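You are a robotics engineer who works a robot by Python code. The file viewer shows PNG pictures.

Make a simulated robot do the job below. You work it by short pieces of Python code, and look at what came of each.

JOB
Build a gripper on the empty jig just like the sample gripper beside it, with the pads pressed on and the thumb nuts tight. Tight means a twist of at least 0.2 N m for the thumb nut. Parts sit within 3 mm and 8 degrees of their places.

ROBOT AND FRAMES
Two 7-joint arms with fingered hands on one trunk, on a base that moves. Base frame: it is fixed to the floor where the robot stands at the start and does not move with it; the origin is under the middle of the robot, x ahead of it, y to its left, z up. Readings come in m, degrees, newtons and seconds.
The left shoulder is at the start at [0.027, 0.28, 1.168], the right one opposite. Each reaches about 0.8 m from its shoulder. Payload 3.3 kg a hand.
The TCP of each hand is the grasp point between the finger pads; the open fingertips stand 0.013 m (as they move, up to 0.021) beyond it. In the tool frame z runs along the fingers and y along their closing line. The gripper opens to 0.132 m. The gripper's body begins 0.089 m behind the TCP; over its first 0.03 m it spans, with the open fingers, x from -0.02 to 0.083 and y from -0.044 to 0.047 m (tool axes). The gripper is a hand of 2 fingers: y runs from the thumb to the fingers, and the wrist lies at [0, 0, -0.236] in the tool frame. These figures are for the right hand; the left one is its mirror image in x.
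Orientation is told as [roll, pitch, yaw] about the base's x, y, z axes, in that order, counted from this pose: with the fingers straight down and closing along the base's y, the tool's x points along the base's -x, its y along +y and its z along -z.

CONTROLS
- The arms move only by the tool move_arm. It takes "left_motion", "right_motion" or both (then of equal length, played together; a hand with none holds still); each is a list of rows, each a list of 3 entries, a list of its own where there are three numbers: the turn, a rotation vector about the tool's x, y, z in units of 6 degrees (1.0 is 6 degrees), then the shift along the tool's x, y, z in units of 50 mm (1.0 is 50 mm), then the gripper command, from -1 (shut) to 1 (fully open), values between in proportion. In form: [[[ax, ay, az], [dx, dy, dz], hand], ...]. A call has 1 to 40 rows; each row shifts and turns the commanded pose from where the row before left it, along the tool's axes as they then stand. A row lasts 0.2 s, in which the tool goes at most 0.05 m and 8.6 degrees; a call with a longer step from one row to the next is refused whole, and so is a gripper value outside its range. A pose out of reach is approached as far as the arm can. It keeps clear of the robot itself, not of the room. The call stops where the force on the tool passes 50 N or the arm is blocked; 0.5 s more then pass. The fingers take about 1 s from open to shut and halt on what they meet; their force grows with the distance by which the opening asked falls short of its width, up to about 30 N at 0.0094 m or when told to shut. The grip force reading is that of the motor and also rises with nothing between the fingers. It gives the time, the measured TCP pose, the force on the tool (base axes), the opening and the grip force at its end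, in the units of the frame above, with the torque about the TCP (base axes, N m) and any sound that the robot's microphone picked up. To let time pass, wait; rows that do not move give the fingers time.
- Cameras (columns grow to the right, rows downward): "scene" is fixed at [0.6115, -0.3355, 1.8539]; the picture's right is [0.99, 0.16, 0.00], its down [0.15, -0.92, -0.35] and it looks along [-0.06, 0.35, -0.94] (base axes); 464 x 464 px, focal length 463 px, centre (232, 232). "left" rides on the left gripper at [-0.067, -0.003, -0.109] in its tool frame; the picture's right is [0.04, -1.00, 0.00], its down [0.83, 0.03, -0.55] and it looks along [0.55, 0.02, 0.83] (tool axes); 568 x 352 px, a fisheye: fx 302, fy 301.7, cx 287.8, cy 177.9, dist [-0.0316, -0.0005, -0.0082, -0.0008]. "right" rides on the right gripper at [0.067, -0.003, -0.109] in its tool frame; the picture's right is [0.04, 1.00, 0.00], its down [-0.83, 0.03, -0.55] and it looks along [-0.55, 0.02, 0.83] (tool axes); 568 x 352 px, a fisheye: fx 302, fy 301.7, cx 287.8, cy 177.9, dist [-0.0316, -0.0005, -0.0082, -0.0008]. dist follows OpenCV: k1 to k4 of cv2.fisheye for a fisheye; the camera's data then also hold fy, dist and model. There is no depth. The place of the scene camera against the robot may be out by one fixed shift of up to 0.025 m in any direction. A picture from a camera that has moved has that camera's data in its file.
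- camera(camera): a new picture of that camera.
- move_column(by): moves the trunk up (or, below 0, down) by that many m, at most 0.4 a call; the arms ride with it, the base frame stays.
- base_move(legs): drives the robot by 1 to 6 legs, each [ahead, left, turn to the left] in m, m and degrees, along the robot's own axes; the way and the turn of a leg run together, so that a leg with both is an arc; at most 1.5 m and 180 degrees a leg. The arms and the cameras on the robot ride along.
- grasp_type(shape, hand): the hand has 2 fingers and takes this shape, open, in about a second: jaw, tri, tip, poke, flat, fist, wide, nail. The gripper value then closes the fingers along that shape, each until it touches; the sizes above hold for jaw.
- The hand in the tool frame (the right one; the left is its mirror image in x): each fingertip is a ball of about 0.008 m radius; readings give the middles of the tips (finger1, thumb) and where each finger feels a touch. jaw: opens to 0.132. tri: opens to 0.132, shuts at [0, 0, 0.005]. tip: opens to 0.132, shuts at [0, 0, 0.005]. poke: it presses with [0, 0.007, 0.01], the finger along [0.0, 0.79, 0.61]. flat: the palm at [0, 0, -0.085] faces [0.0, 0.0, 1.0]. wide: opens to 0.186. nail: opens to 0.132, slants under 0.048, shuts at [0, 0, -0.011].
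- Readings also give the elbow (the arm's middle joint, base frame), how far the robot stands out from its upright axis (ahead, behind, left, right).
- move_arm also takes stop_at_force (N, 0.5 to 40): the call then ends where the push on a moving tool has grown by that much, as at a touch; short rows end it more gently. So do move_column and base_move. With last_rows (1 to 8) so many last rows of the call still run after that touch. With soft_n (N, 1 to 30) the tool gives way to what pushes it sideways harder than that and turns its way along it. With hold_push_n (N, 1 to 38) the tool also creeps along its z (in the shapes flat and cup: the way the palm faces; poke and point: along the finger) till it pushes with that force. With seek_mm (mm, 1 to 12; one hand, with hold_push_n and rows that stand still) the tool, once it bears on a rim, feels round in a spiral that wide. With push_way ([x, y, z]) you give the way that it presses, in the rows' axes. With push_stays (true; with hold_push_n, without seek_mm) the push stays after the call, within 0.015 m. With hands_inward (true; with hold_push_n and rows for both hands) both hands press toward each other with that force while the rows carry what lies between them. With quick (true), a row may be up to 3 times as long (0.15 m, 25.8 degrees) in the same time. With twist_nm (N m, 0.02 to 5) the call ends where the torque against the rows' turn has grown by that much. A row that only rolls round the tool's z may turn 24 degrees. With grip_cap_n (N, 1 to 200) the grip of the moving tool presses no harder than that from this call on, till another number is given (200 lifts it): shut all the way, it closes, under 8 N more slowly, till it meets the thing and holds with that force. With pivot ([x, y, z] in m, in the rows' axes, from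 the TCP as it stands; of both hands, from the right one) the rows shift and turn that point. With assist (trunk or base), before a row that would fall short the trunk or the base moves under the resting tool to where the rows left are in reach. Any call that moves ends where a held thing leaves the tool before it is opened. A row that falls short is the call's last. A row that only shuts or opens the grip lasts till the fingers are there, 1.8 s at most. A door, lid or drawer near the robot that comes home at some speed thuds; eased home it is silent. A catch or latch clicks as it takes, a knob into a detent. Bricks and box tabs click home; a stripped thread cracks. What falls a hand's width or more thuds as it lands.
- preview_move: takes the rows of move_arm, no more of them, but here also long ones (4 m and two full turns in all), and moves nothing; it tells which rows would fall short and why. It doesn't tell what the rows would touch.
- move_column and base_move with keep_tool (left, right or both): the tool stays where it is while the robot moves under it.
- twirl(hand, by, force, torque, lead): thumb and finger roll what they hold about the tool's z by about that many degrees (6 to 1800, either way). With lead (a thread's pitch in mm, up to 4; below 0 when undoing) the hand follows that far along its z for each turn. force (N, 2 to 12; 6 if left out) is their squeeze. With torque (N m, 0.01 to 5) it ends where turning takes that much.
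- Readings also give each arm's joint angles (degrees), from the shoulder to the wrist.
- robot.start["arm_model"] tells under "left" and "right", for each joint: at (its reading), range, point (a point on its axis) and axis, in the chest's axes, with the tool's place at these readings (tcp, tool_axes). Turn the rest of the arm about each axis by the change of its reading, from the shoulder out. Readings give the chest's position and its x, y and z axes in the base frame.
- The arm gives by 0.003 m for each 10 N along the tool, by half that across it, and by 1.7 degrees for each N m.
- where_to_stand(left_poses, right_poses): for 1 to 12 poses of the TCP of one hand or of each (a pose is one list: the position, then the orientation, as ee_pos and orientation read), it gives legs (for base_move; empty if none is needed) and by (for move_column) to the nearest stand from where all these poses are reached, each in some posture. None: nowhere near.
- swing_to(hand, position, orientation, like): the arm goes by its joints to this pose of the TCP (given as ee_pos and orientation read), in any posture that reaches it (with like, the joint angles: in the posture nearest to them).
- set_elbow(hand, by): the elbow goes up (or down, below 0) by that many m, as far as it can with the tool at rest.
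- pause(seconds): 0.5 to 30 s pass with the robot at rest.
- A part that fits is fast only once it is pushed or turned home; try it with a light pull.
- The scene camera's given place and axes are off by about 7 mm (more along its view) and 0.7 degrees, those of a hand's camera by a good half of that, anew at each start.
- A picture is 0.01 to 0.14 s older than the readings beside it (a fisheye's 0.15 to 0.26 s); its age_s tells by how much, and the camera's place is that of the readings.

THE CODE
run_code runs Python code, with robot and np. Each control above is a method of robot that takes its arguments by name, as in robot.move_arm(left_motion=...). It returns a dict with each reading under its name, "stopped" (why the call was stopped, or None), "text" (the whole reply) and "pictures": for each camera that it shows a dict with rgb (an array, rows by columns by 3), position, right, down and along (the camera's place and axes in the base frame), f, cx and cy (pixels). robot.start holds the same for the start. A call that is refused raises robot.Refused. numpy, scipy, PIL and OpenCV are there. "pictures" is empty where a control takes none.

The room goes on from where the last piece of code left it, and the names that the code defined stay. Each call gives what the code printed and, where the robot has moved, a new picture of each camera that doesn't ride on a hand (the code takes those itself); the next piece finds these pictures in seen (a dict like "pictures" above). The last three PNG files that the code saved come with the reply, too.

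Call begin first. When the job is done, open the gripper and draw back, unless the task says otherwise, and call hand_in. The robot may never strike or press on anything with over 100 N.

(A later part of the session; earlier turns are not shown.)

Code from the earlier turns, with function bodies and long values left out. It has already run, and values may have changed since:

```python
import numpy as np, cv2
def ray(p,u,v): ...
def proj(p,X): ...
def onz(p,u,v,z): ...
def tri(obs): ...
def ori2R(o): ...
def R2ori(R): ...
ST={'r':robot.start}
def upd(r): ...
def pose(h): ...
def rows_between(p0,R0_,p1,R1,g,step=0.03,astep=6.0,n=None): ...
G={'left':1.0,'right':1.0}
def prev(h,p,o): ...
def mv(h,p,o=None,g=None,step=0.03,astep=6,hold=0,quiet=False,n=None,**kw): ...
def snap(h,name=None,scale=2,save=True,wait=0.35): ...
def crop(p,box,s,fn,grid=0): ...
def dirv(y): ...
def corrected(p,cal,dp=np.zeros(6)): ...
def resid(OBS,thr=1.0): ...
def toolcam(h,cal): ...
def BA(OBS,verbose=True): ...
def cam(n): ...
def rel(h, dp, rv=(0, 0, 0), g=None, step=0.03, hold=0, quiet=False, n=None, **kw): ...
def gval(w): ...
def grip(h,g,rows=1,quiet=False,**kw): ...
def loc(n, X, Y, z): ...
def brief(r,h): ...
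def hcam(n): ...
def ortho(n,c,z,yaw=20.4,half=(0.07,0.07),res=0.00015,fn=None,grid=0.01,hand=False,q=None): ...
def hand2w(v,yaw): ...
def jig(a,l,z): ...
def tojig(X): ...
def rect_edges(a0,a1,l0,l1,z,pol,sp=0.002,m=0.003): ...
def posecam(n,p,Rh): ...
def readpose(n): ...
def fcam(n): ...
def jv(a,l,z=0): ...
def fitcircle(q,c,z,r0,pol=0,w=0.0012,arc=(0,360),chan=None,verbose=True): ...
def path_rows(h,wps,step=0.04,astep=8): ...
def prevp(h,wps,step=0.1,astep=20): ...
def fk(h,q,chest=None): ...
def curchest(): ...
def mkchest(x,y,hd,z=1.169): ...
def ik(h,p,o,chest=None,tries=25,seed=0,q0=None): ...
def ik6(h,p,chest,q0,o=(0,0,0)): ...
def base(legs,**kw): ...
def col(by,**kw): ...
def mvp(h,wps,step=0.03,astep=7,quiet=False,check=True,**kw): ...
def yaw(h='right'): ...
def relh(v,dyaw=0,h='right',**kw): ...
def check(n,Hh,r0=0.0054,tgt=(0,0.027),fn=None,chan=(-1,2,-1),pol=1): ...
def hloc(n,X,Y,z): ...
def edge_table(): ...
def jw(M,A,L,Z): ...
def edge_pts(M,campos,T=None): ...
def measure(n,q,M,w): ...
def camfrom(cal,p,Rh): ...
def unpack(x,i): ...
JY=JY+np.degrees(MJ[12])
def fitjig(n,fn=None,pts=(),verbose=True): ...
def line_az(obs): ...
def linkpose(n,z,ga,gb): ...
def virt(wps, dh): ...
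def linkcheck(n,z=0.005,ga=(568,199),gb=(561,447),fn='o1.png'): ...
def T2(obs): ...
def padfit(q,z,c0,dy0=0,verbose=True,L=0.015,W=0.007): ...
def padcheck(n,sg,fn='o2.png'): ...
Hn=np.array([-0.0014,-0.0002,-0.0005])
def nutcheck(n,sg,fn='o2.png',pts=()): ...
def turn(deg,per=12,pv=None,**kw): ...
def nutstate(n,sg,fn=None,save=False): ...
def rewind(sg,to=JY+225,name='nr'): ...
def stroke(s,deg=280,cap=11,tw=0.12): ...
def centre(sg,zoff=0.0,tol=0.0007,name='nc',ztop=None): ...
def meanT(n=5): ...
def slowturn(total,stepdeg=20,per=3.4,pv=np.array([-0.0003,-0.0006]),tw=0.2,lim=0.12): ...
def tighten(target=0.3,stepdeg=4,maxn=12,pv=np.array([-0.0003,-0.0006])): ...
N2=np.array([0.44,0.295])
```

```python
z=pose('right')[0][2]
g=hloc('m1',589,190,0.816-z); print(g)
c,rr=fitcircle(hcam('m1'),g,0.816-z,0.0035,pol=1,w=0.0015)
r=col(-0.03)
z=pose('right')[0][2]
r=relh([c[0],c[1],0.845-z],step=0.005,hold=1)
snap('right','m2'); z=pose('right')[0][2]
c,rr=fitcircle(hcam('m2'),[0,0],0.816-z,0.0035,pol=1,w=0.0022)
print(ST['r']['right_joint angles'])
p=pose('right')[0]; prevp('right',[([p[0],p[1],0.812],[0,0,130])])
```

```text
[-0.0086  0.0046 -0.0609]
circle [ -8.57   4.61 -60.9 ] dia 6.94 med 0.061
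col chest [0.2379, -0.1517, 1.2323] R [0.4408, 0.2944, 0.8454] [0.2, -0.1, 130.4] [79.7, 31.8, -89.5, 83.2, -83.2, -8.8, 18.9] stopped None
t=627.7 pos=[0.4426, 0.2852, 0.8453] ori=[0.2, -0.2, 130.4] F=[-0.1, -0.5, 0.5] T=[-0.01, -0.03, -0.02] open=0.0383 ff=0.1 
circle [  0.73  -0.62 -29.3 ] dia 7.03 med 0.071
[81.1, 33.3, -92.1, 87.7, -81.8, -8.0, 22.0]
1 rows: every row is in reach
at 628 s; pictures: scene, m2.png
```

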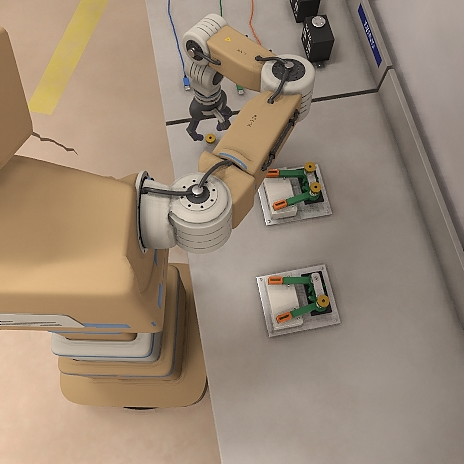

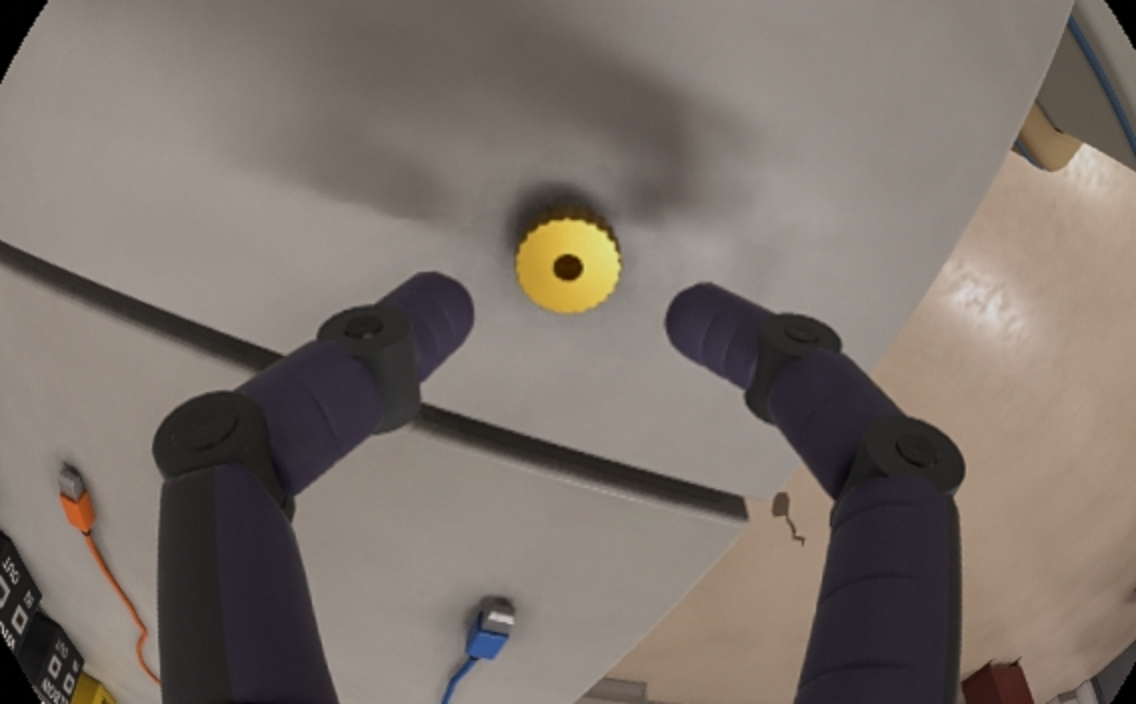

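```python
r=relh([c[0]*0.7,c[1]*0.7,-0.02],step=0.004,hold=1)
r=relh([0,0,-0.014],step=0.001,stop_at_force=2)
zt=pose('right')[0][2]
r=relh([0,0,0.003],step=0.001,hold=1)
snap('right','m3'); z=pose('right')[0][2]
c,rr=fitcircle(hcam('m3'),[0,0],0.816-z,0.0035,pol=1,w=0.0022); print(zt,z)
```

```text
t=629.3 pos=[0.4421, 0.2866, 0.8262] ori=[0.2, -0.1, 130.4] F=[0.4, -0.5, -0.1] T=[0.0, -0.03, 0.02] open=0.0383 ff=0.1 
t=632.8 pos=[0.4423, 0.2863, 0.8148] ori=[0.1, -0.1, 130.4] F=[0.7, 0.0, 0.4] T=[0.01, -0.03, 0.0] open=0.0385 ff=0.0 stopped in row 15 (right hand): the force on the tool changed by as much as was asked; the commanded pose now lies on the row's line, as far along as the tool got|right_touch: [-, [-0.0001, -0.0307, 0.0137]]
t=633.8 pos=[0.4414, 0.2862, 0.817] ori=[0.2, -0.1, 130.4] F=[0.2, -0.2, 0.3] T=[-0.02, 0.0, 0.0] open=0.0376 ff=0.0 
circle [-0.01  0.03 -1.  ] dia 7.1 med 0.05
0.8148 0.817
at 634 s; pictures: scene, m3.png
```

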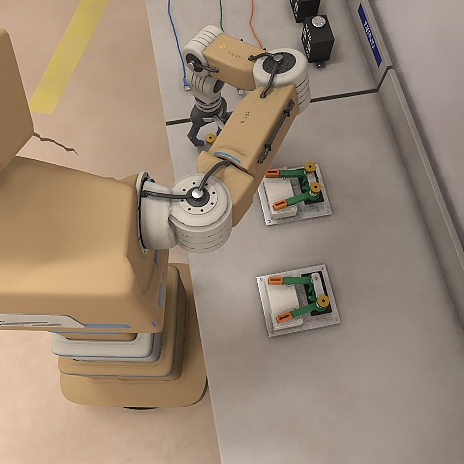

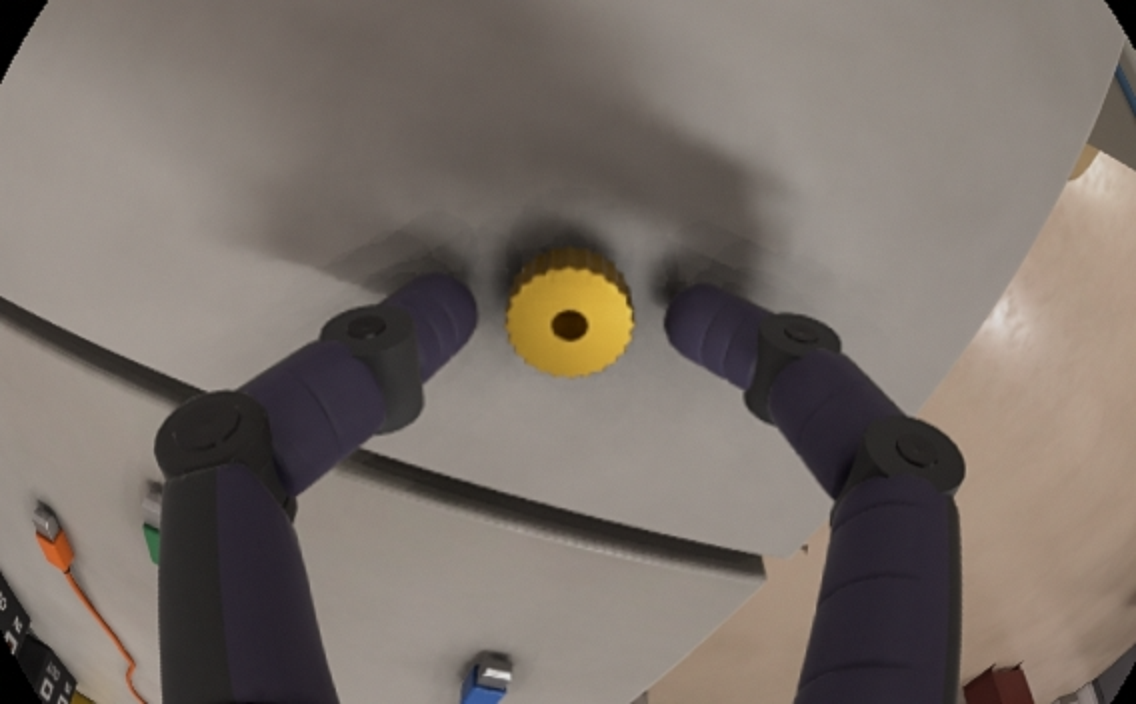

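```python
r=grip('right',gval(0.030),rows=3,quiet=True)
r=grip('right',-1,rows=2,grip_cap_n=6)
r=grip('right',-1,rows=2,grip_cap_n=14)
snap('right','m4'); z=pose('right')[0][2]
c4,rr=fitcircle(hcam('m4'),[0,0],0.816-z,0.0035,pol=1,w=0.0022)
r=relh([0,0,0.02],step=0.004,hold=1)
snap('right','m5')
c5,rr=fitcircle(hcam('m5'),c4,c4[2],0.0035,pol=1,w=0.0022); print(Hn)
```

```text
t=636.0 pos=[0.4414, 0.2862, 0.8169] ori=[0.2, -0.1, 130.4] F=[-0.1, 0.0, -0.3] T=[-0.03, 0.01, 0.02] open=0.0216 ff=6.1 right_mean force: [-0.11, 0.1, 0.22]|right_touch: [[-0.0002, 0.0145, 0.0051], [-0.0002, -0.0121, 0.0056]]
[[-0.0001, 0.0189, 0.0043], [0.0003, -0.0177, 0.0053]]
t=636.6 pos=[0.4414, 0.2862, 0.8169] ori=[0.2, -0.1, 130.4] F=[0.5, 0.4, 0.7] T=[0.04, 0.02, 0.0] open=0.0203 ff=14.3 right_mean force: [0.4, -0.13, 0.01]|right_touch: [[-0.0008, 0.0142, 0.0055], [0.0002, -0.0124, 0.0044]]
[[-0.0001, 0.0189, 0.0043], [-0.0006, -0.0172, 0.0049]]
circle [ 0.25  1.11 -0.9 ] dia 7.18 med 0.07
t=638.1 pos=[0.4419, 0.2874, 0.8363] ori=[0.2, -0.2, 130.4] F=[-0.2, -0.1, -0.6] T=[-0.03, 0.0, 0.0] open=0.0203 ff=14.2 right_touch: [[0.0001, 0.0148, 0.0048], [0.0, -0.0118, 0.0043]]
circle [ 0.24  0.97 -0.9 ] dia 7.08 med 0.071
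[-0.0014 -0.0002 -0.0005]
at 638 s; pictures: scene, m4.png, m5.png
```

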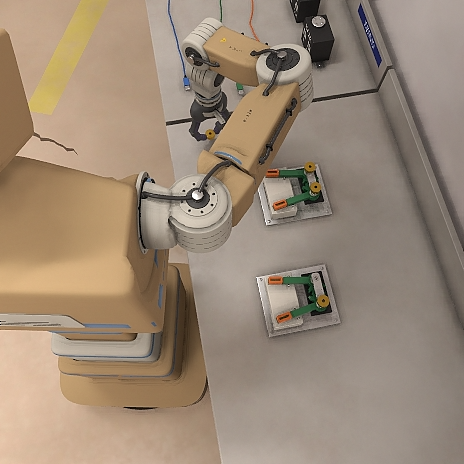

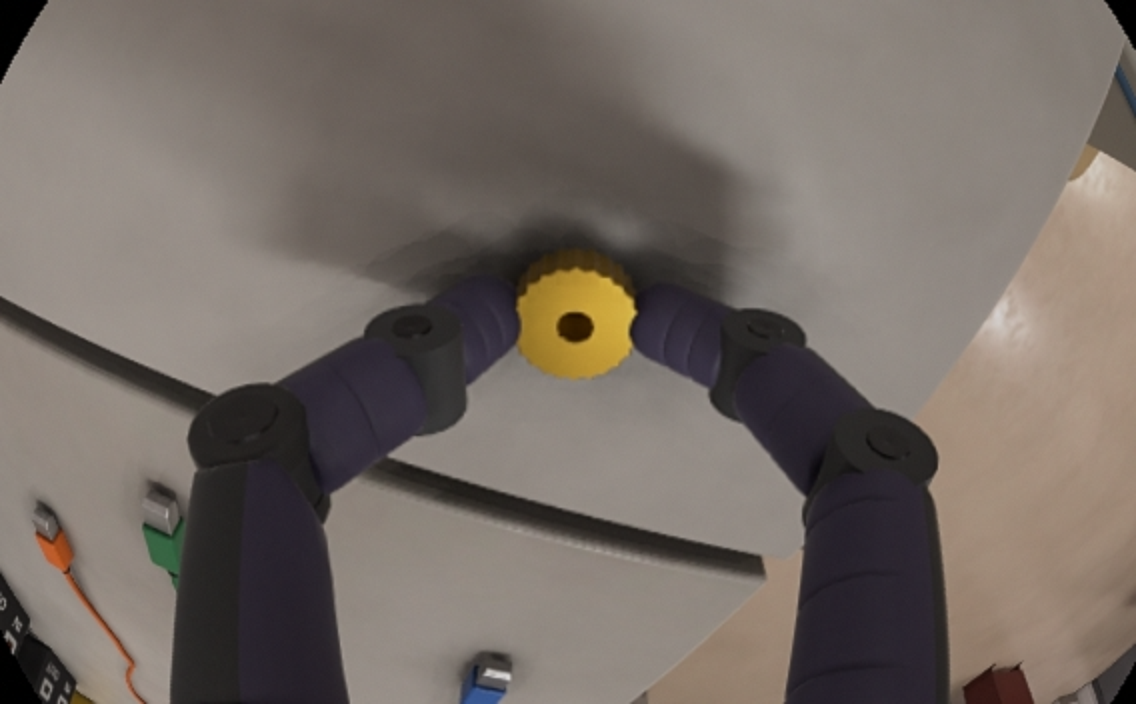

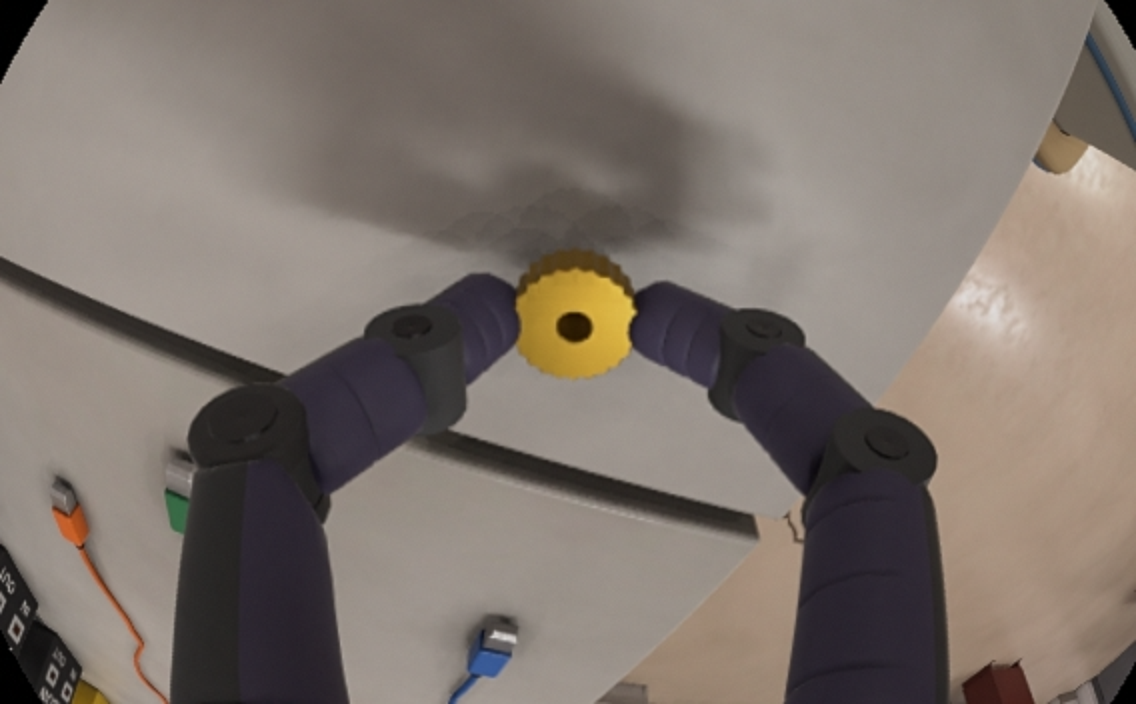

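```python
Hn=c5.copy()
r=col(0.11)
r=mvp('right',[([0.575,0.245,0.955],[0,0,150])],step=0.02)
def onx(n,X,Y,x=0.0):
    q=hcam(n); a=hloc(n,X,Y,-0.05); o=q['position']; d=a-o; t=(x-o[0])/d[0]; return o+t*d
for nm,pts in [('m5',[(660,318),(700,335),(735,355),(762,329),(830,420),(885,442),(487,310),(450,330),(412,326),(243,418)])]:
    for X,Y in pts: print((X,Y),(onx(nm,X,Y,0)*1e3).round(1),(onx(nm,X,Y,0.01)*1e3).round(1))
# outer outline
for X,Y in [(665,281),(690,290),(720,305),(760,309),(804,330),(800,348),(850,385),(875,408),(937,460)]:
    print('outline',(X,Y),(onx('m5',X,Y,0)*1e3).round(1))
```

```text
col chest [0.2376, -0.1535, 1.3374] R [0.4427, 0.2865, 0.9463] [0.2, -0.1, 130.4] [77.5, 32.6, -88.4, 84.7, -83.6, -10.1, 19.5] stopped None
t=641.9 pos=[0.5753, 0.2438, 0.9555] ori=[-0.1, 0.1, 149.5] F=[0.9, -0.3, -0.2] T=[-0.05, 0.01, -0.01] open=0.0202 ff=13.7 right_touch: [[0.0002, 0.0132, 0.0051], [-0.0005, -0.0118, 0.0053]]
[89.0, 57.4, -106.8, 103.0, -72.8, -4.8, -6.2]
(660, 318) [ 0.  18.6 -5.3] [ 10.   21.8 -22.7]
(700, 335) [-0.  26.   0.8] [ 10.   30.4 -15.7]
(735, 355) [ 0.  31.7  7.6] [10.  37.1 -7.8]
(762, 329) [ 0.  40.1 -2.7] [ 10.   46.8 -19.7]
(830, 420) [ 0.  45.1 26.9] [10.  52.7 14.7]
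(885, 442) [ 0.  54.  32.9] [10.  63.  21.7]
(487, 310) [  0.  -16.9  -6.1] [ 10.  -19.5 -23.6]
(450, 330) [  0.  -23.2   2.2] [ 10.  -26.8 -14. ]
(412, 326) [  0.  -31.2   1.1] [ 10.  -36.1 -15.3]
(243, 418) [  0.  -55.   32.1] [ 10.  -63.8  20.8]
outline (665, 281) [ -0.   21.9 -22.6]
outline (690, 290) [  0.   27.1 -18.6]
outline (720, 305) [  0.   32.8 -12.2]
outline (760, 309) [  0.   42.  -11.4]
outline (804, 330) [ 0.  49.9 -3.2]
outline (800, 348) [ 0.  46.6  4.1]
outline (850, 385) [ 0.  53.3 16.5]
outline (875, 408) [ 0.  55.9 23.5]
outline (937, 460) [ 0.  63.  37.9]
at 642 s; pictures: scene
```

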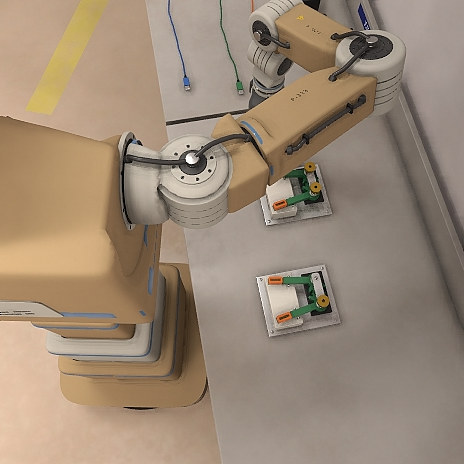

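```python
r=base([[0,0,-43]])
P=jig(0,0.027,0.935)
r=mvp('right',[([P[0],P[1],0.95],[0,0,JY+150]),(P,[0,0,JY+205])],step=0.02,astep=6)
r=mv('right',jig(0,0.027,0.908),[0,0,JY+205],step=0.005,hold=2)
e=nutcheck('q1',1)
```

```text
base [0.2417, -0.1598, 55.6] chest [0.2418, -0.1556, 1.3368] R [0.7592, -0.0899, 0.956] [0.0, 0.2, 106.8] [89.1, 57.3, -106.7, 103.0, -72.9, -4.7, -6.1] stopped None
t=649.1 pos=[0.7392, -0.0559, 0.9359] ori=[0.2, 0.2, -134.3] F=[-0.3, 0.5, 0.3] T=[-0.02, 0.02, 0.01] open=0.0201 ff=13.8 right_touch: [[0.0003, 0.0133, 0.0054], [0.0007, -0.0116, 0.0053]]
[92.2, 48.0, -117.5, 99.9, -64.1, -3.4, -119.1]
t=650.7 pos=[0.741, -0.0573, 0.9091] ori=[-0.3, -0.1, -134.3] F=[0.3, -0.6, 0.0] T=[0.0, 0.01, -0.02] open=0.0206 ff=13.9 right_mean force: [-0.48, -0.07, -0.24]|right_touch: [[0.0005, 0.0138, 0.0045], [0.0, -0.0114, 0.0044]]
q1 n 126 med px 0.16 corr mm [ 0.47  0.01 -0.76] | TCP in jig [ -0.09  25.33 907.46] ori [  -0.23   -0.16 -134.44]
circle [ 0.3   1.45 -0.9 ] dia 7.12 med 0.035
nut top in jig [  0.25  23.89 906.55] need [-0.25  3.11]
at 651 s; pictures: scene, q1.png, o1.png
```

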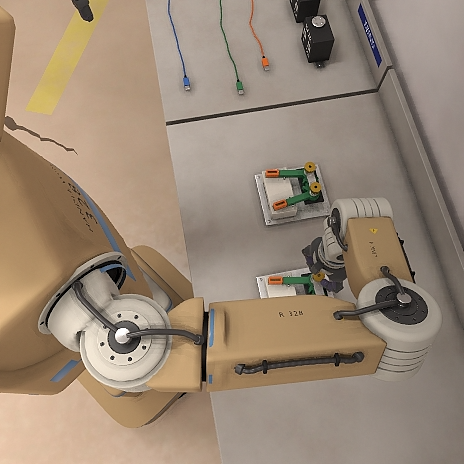

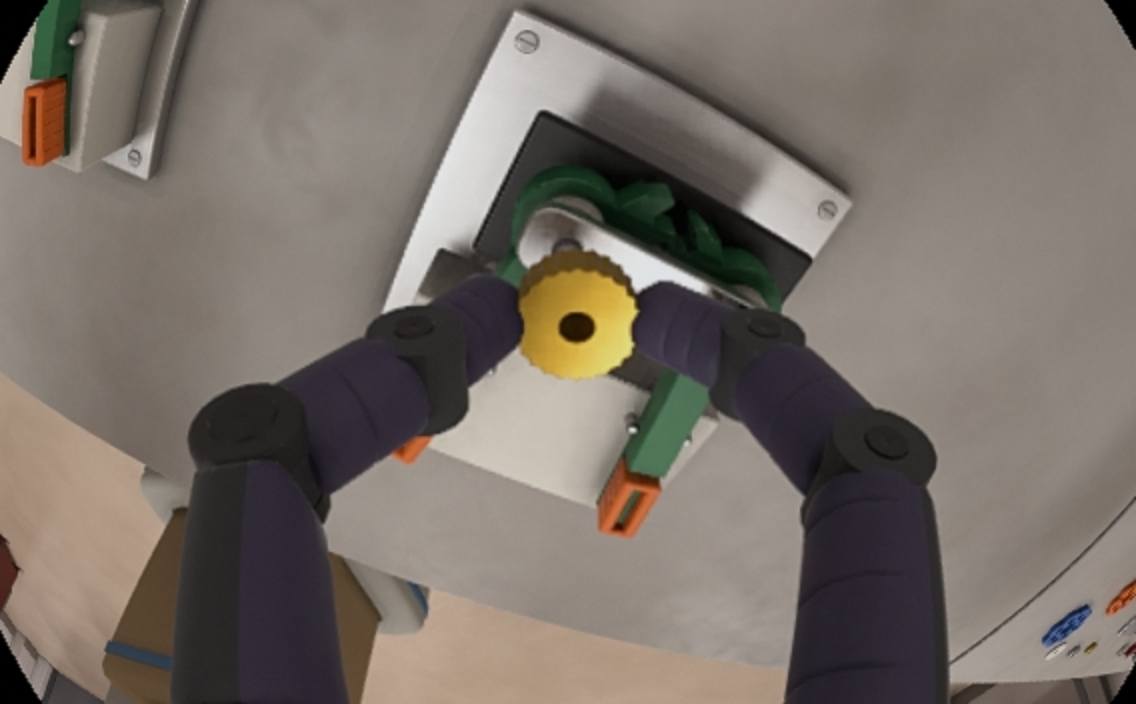

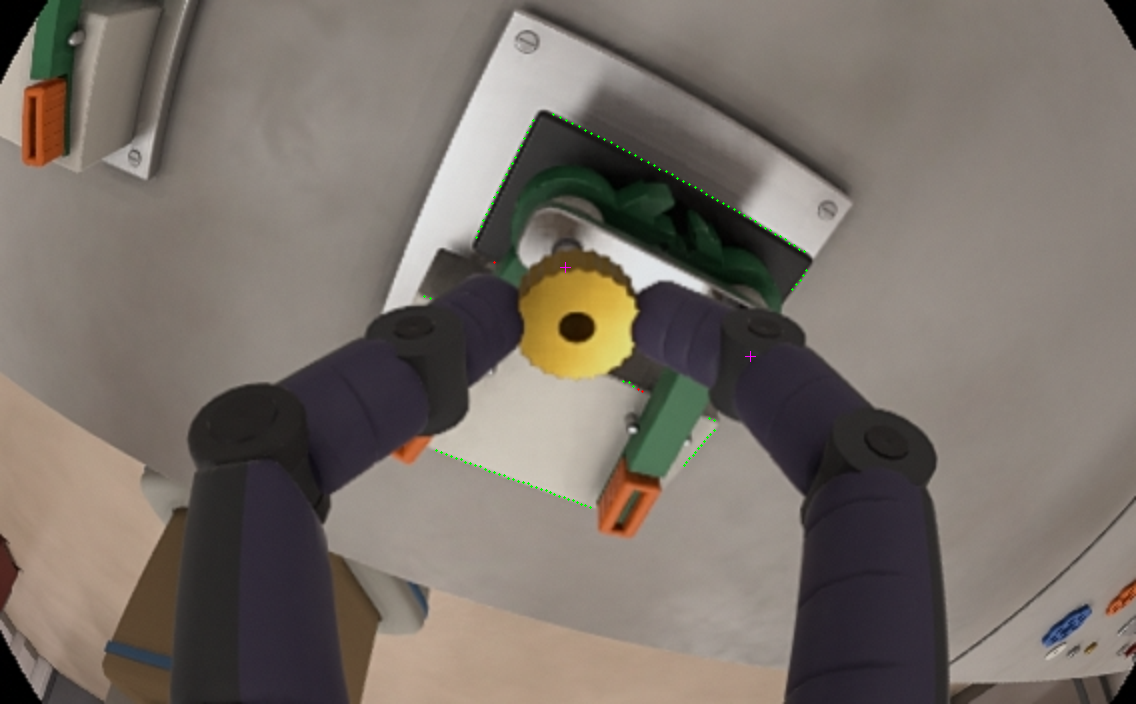

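```python
r=rel('right',jv(e[0],e[1],-0.004),step=0.002,hold=2)
e=nutcheck('q2',1)
if np.linalg.norm(e)>0.0005:
    r=rel('right',jv(0.8*e[0],0.8*e[1],-0.002),step=0.001,hold=2)
    e=nutcheck('q3',1)
```

```text
t=651.8 pos=[0.7396, -0.054, 0.9032] ori=[-0.3, -0.1, -134.3] F=[0.2, 0.2, 0.4] T=[0.0, 0.01, -0.01] open=0.0203 ff=14.1 right_mean force: [0.41, 0.45, -0.04]|right_touch: [[-0.0008, 0.0135, 0.005], [0.0, -0.0112, 0.0044]]
q2 n 126 med px 0.17 corr mm [-0.18 -0.3  -0.64] | TCP in jig [ -0.66  28.5  902.65] ori [  -0.27   -0.19 -134.44]
circle [ 0.28  1.38 -0.9 ] dia 7.07 med 0.04
nut top in jig [ -0.33  27.14 901.75] need [ 0.33 -0.14]
at 652 s; pictures: scene, q2.png, o1.png
```

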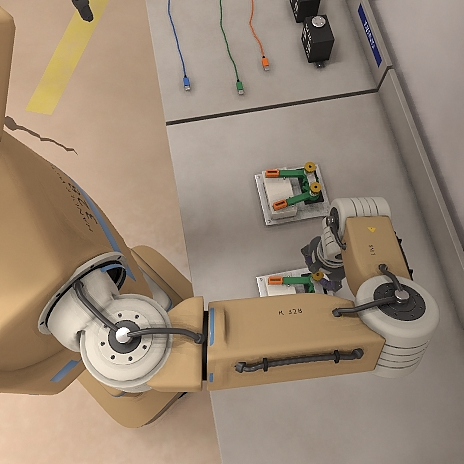

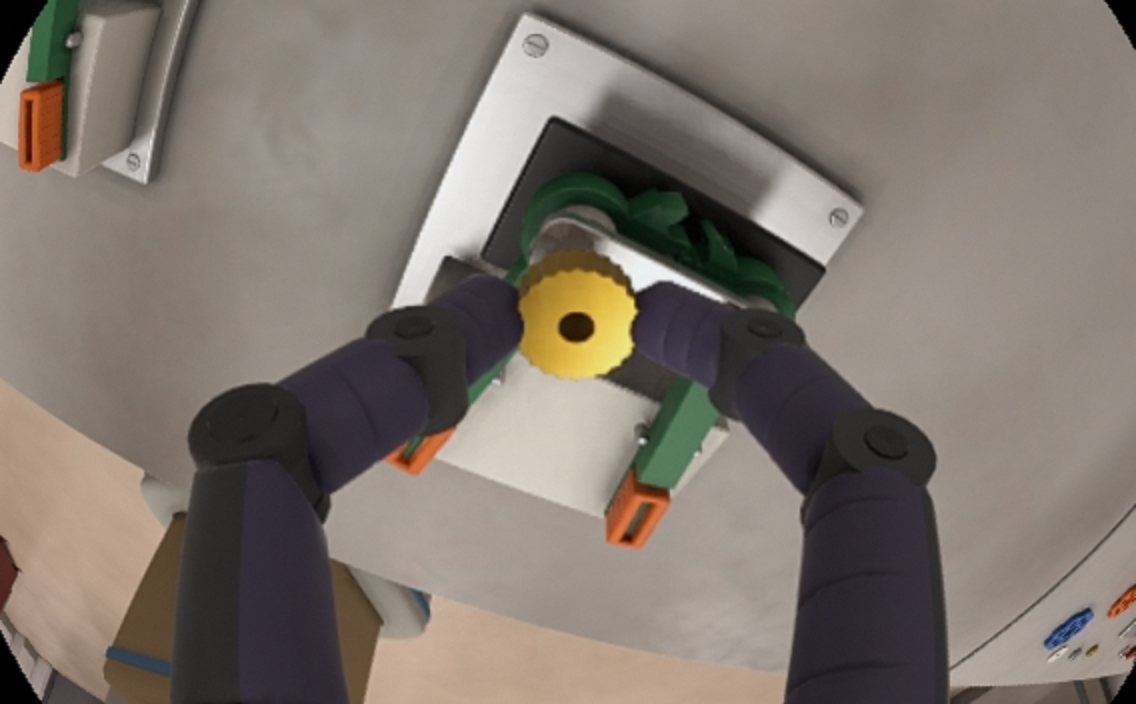

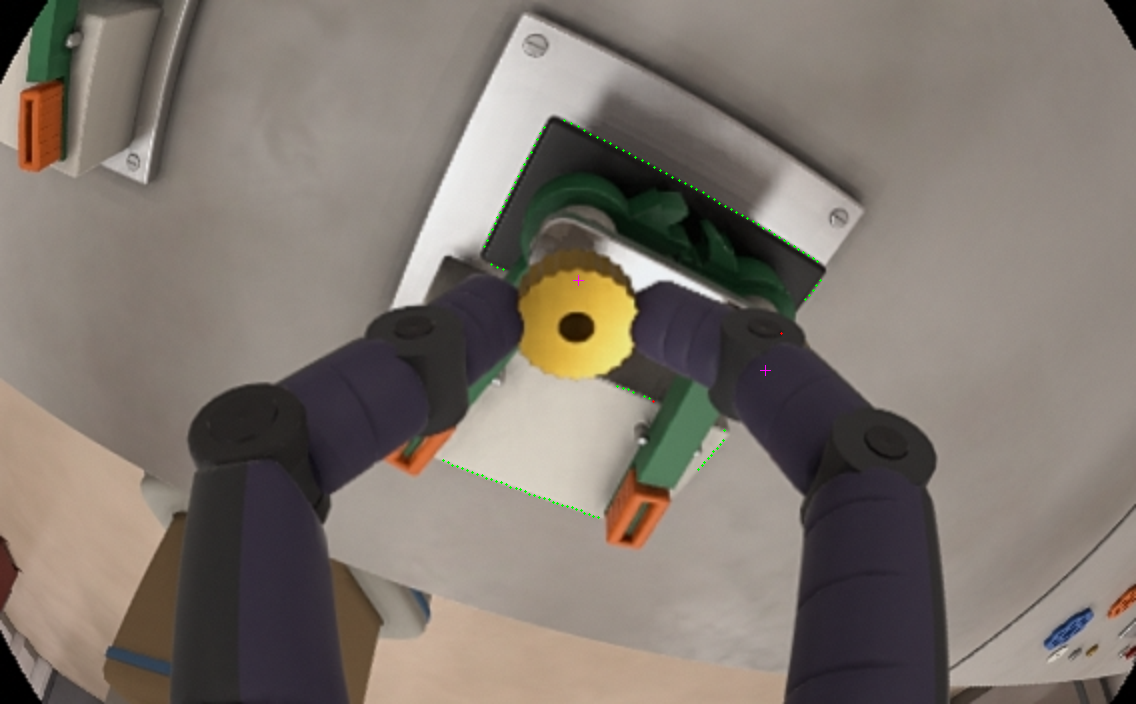

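```python
r=relh([0,0,-0.012],step=0.0006,stop_at_force=3)
e=nutcheck('q4',1)
T,F=meanT(3); print(T.round(3),F.round(2))
```

```text
t=656.2 pos=[0.74, -0.054, 0.8934] ori=[-0.2, -0.1, -134.3] F=[-0.5, -2.1, 0.0] T=[-0.02, -0.01, 0.0] open=0.0192 ff=14.3 stopped in row 19 (right hand): the force on the tool changed by as much as was asked; the commanded pose now lies on the row's line, as far along as the tool got|right_touch: [[0.0004, 0.0139, 0.0044], [-0.0001, -0.0111, 0.0048]]
q4 n 126 med px 0.15 corr mm [ 0.29 -0.34 -0.39] | TCP in jig [  0.06  28.12 892.9 ] ori [  -0.17   -0.18 -134.47]
circle [ 0.63  1.26 -0.9 ] dia 7.16 med 0.032
nut top in jig [  0.01  26.71 891.99] need [-0.01  0.29]
[-0.033 -0.01   0.007] [-0.4  -2.57  0.37]
at 657 s; pictures: scene, q4.png, o1.png
```

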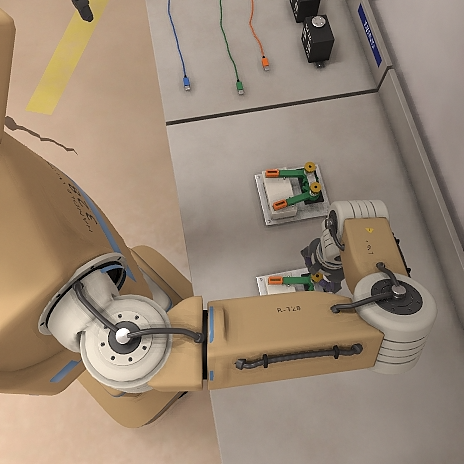

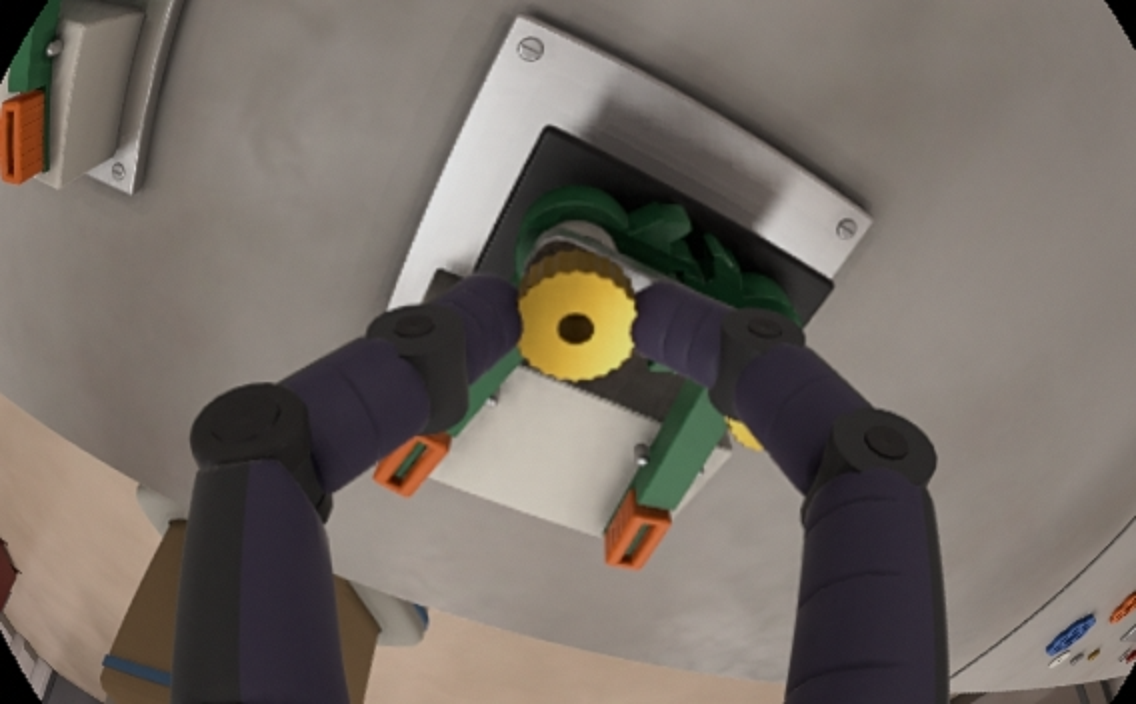

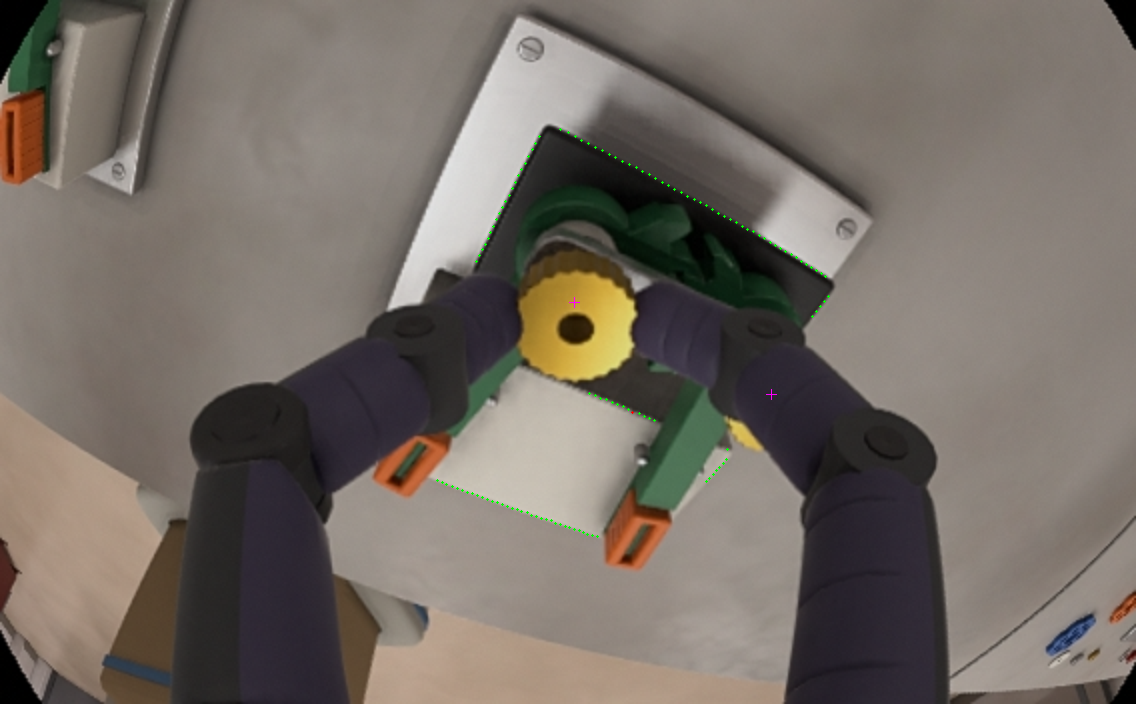

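```python
pv2=np.array([0.0003,0.0009])
for k in range(3):
    r=turn(86,per=8,pv=pv2,hold_push_n=3,twist_nm=0.15)
    if r['stopped']: break
e=nutcheck('q5',1)
```

```text
t=659.7 pos=[0.7421, -0.0555, 0.893] ori=[0.1, -0.5, 139.4] F=[1.4, -2.0, 3.2] T=[0.0, 0.0, 0.02] open=0.0192 ff=13.6 right_touch: [[0.0002, 0.0139, 0.0043], [-0.0002, -0.0107, 0.0048]]
t=662.4 pos=[0.7418, -0.0558, 0.8919] ori=[0.2, 0.1, 53.1] F=[2.5, -0.2, 3.3] T=[-0.01, -0.02, 0.02] open=0.02 ff=14.7 right_touch: [[-0.0001, 0.0122, 0.0052], [-0.0005, -0.0117, 0.0051]]
t=665.0 pos=[0.7397, -0.0567, 0.8914] ori=[-0.1, 0.1, -32.6] F=[2.1, -1.6, 2.3] T=[-0.03, -0.02, 0.02] open=0.0203 ff=13.9 right_touch: [[0.0004, 0.0141, 0.0051], [0.0003, -0.0119, 0.0053]]
q5 n 130 med px 0.33 corr mm [-0.15  0.07  0.6 ] | TCP in jig [ -0.8   27.02 891.97] ori [ -0.18   0.12 -32.53]
circle [ 1.34  1.15 -0.9 ] dia 7.14 med 0.069
nut top in jig [  0.92  26.63 891.06] need [-0.92  0.37]
at 665 s; pictures: scene, q5.png, o1.png
```

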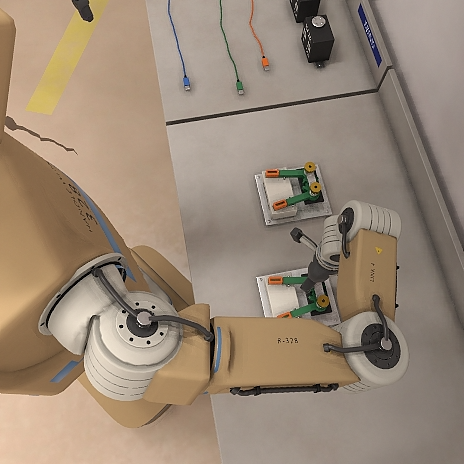

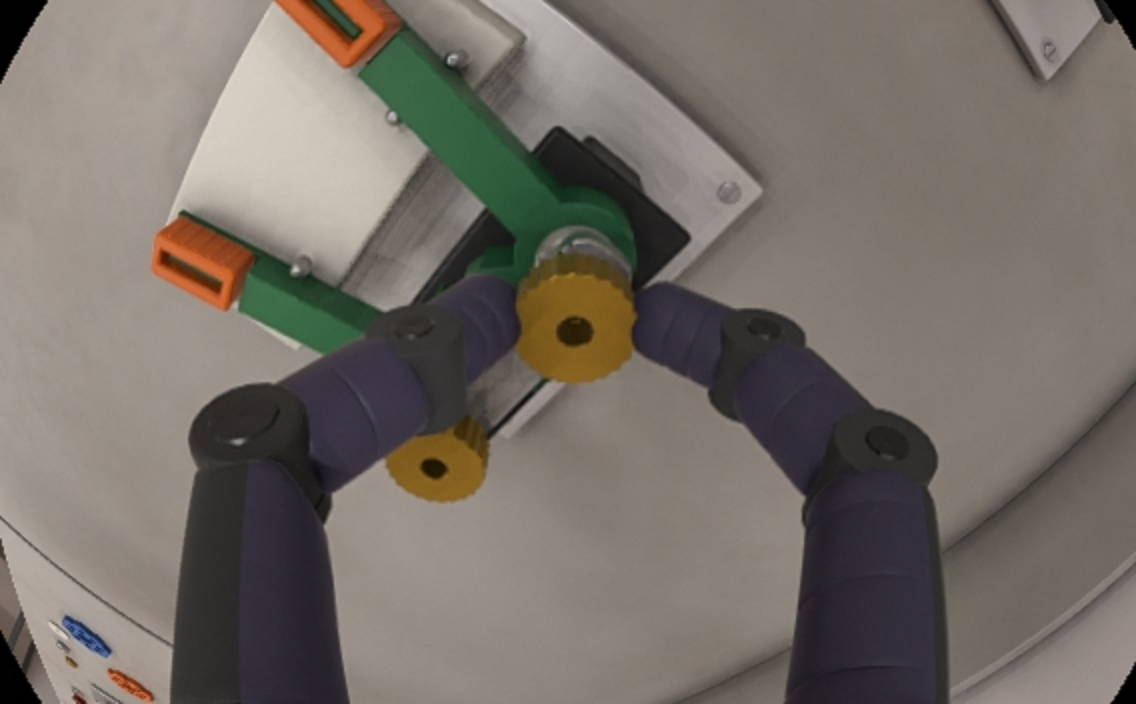

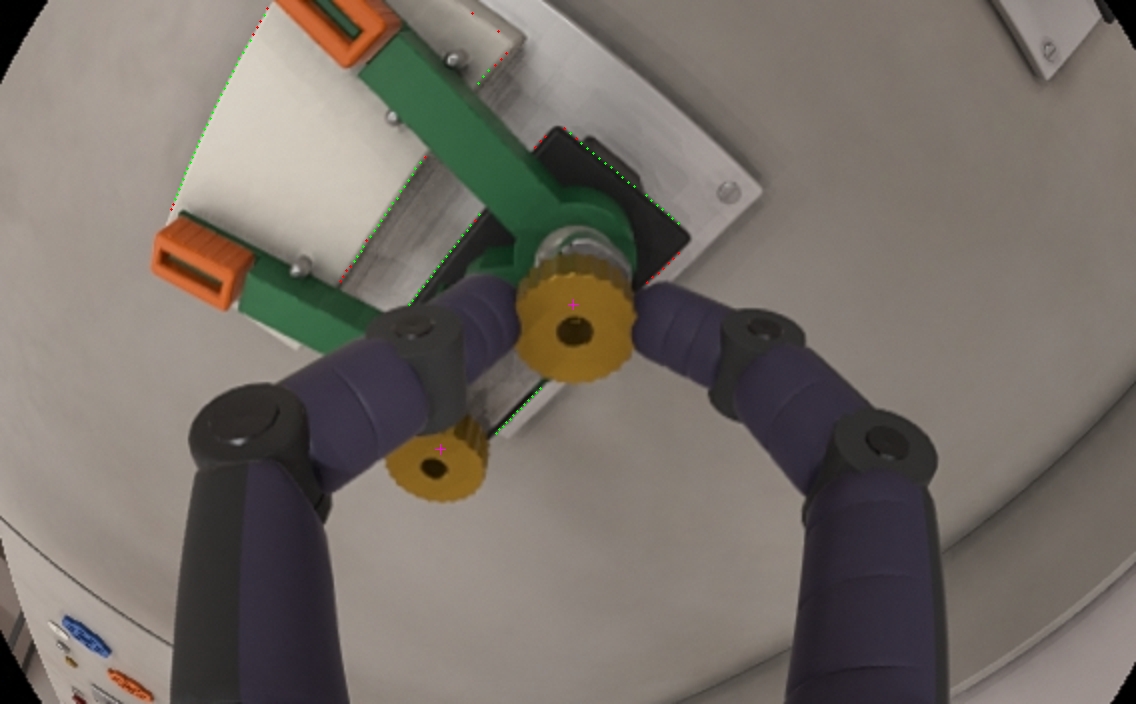

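```python
z0=pose('right')[0][2]
r=relh([0,0,0.004],step=0.0004,stop_at_force=5)
T,F=meanT(3); print(z0,pose('right')[0][2],T.round(3),F.round(2))
```

```text
t=667.5 pos=[0.7396, -0.0571, 0.894] ori=[-0.2, 0.0, -32.4] F=[2.1, -1.9, -1.5] T=[-0.02, 0.0, 0.01] open=0.0203 ff=14.0 stopped in row 10 (right hand): the force on the tool changed by as much as was asked; the commanded pose now lies on the row's line, as far along as the tool got|right_touch: [[-0.0006, 0.0136, 0.0039], [0.0005, -0.0114, 0.0048]]
0.8914 0.894 [ 0.    -0.013  0.003] [ 2.53 -1.53 -3.  ]
at 668 s; pictures: scene
```

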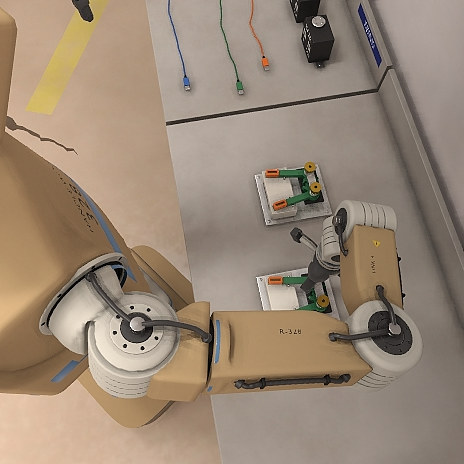

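```python
def rewind2(sg,ztop,to=JY+228):
    r=grip('right',gval(0.034),rows=3,quiet=True)
    p=pose('right')[0]
    r=mv('right',[p[0],p[1],0.905],[0,0,yaw()],step=0.004,quiet=True)
    d=(to-yaw())%360
    if d>340: d-=360
    r=turn(-d,per=18)
    r=mv('right',jig(0,sg*0.027,0.899),[0,0,to],step=0.003,hold=1,quiet=True)
    snap('right','nr',save=False); p,Rh=fitjig('nr',None,verbose=False); X=tojig(p)
    r=rel('right',jv(-X[0],sg*0.027-X[1],ztop-X[2]),step=0.003,hold=1,quiet=True)
    return centre(sg,0.0,ztop=ztop)
s,zn,zp=rewind2(1,0.892)
```

```text
t=674.6 pos=[0.7396, -0.0559, 0.9045] ori=[0.0, 0.0, -111.3] F=[0.5, -0.2, 0.5] T=[0.04, -0.01, 0.02] open=0.0346 ff=0.0 
nc stud in hand [-1.15 -1.  ] hole app [-0.07 -0.88] dia 7.21 TCP z 890.8 nut top z 891.6 yaw 248.4
nc stud in hand [ 0.45 -0.65] hole app [ 1.09 -0.6 ] dia 7.16 TCP z 891.5 nut top z 891.6 yaw 248.4
at 677 s; pictures: scene, nc.png
```

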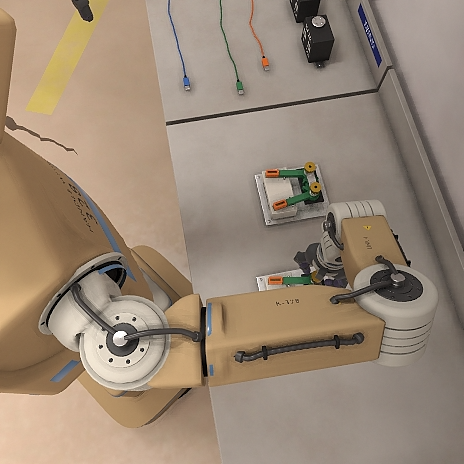

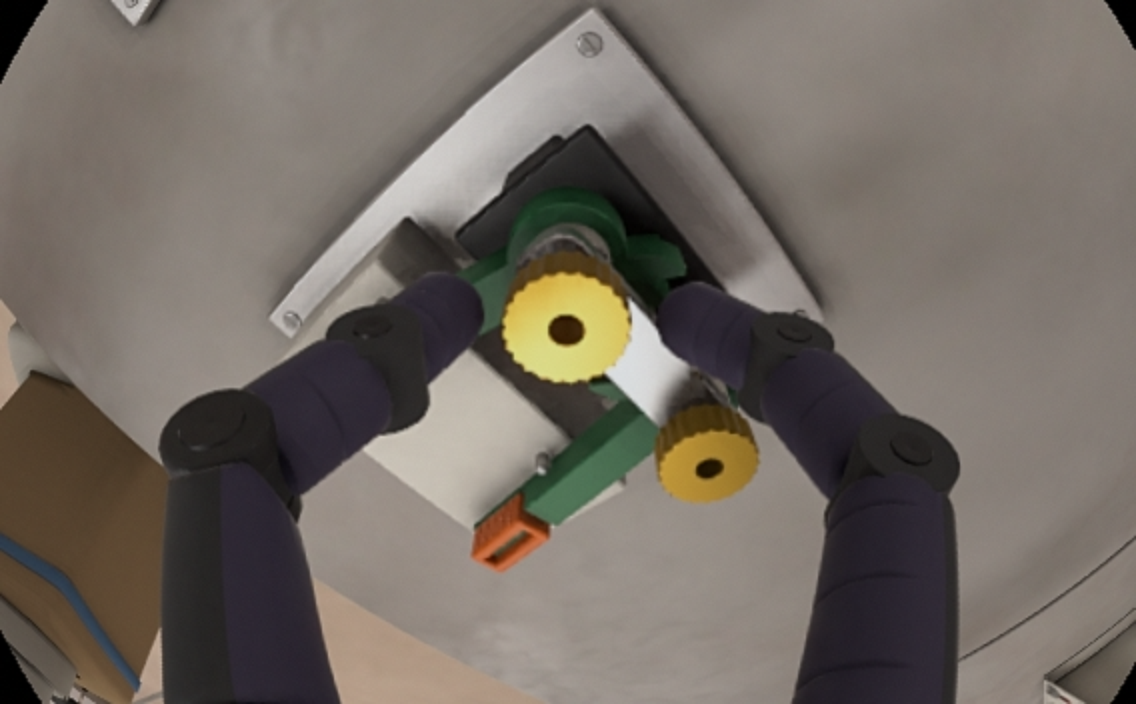

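```python
def stroke2(s,cap=14,total=280):
    r=grip('right',-1,rows=2,grip_cap_n=6,quiet=True)
    r=grip('right',-1,rows=2,grip_cap_n=cap,quiet=True)
    return slowturn(total,stepdeg=56,per=7,pv=np.array([0.5*s[0],0.5*s[1]-0.0002]),tw=0.12,lim=0.09)
st=stroke2(s)
if not st:
    s,zn,zp=rewind2(1,0.8908)
    st=stroke2(s)
if not st:
    s,zn,zp=rewind2(1,0.890)
```

```text
192.1 [-0.007  0.     0.03 ] [-0.57 -0.77 -0.23] [ 0.7406 -0.0555  0.8927] 0.0216 None
135.9 [-0.01  -0.023  0.027] [ 2.67 -2.27 -0.27] [ 0.7403 -0.056   0.893 ] 0.0203 None
80.0 [-0.02  -0.027  0.023] [ 2.53 -2.93  0.17] [ 0.7409 -0.0561  0.892 ] 0.0193 None
24.1 [-0.033  0.     0.013] [-0.57 -3.27 -0.23] [ 0.7409 -0.0559  0.892 ] 0.0195 None
328.2 [-0.043 -0.003  0.02 ] [-0.27 -3.77  0.27] [ 0.7397 -0.056   0.8911] 0.0202 None
t=698.8 pos=[0.741, -0.0539, 0.906] ori=[0.1, 0.1, -111.4] F=[-0.6, -0.6, -0.6] T=[0.04, -0.02, -0.02] open=0.035 ff=0.0 
nc stud in hand [ 0.21 -0.59] hole app [ 0.28 -0.46] dia 7.14 TCP z 891.5 nut top z 890.6 yaw 248.4
192.9 [ 0.    -0.02   0.023] [ 1.23 -0.57 -0.27] [ 0.7407 -0.056   0.8933] 0.0228 None
136.7 [-0.013  0.013  0.013] [-0.87 -0.8  -0.1 ] [ 0.7405 -0.056   0.8931] 0.0228 None
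80.7 [-0.007  0.007  0.023] [ 2.13 -0.03 -0.37] [ 0.7405 -0.0558  0.8914] 0.0229 None
24.5 [-0.007  0.013  0.03 ] [-0.13 -0.4   0.23] [ 0.7409 -0.0553  0.8915] 0.0228 None
328.7 [ 0.01  -0.007  0.013] [-1.07 -0.57 -0.47] [ 0.7414 -0.0566  0.8915] 0.0228 None
t=723.9 pos=[0.7396, -0.0554, 0.9023] ori=[0.0, 0.0, -111.6] F=[-0.6, 0.9, 0.0] T=[0.0, 0.03, 0.0] open=0.034 ff=0.1 
nc stud in hand [-0.65 -0.45] hole app [-0.68 -0.38] dia 7.14 TCP z 890.8 nut top z 889.8 yaw 248.7
at 726 s; pictures: scene, nc.png
```

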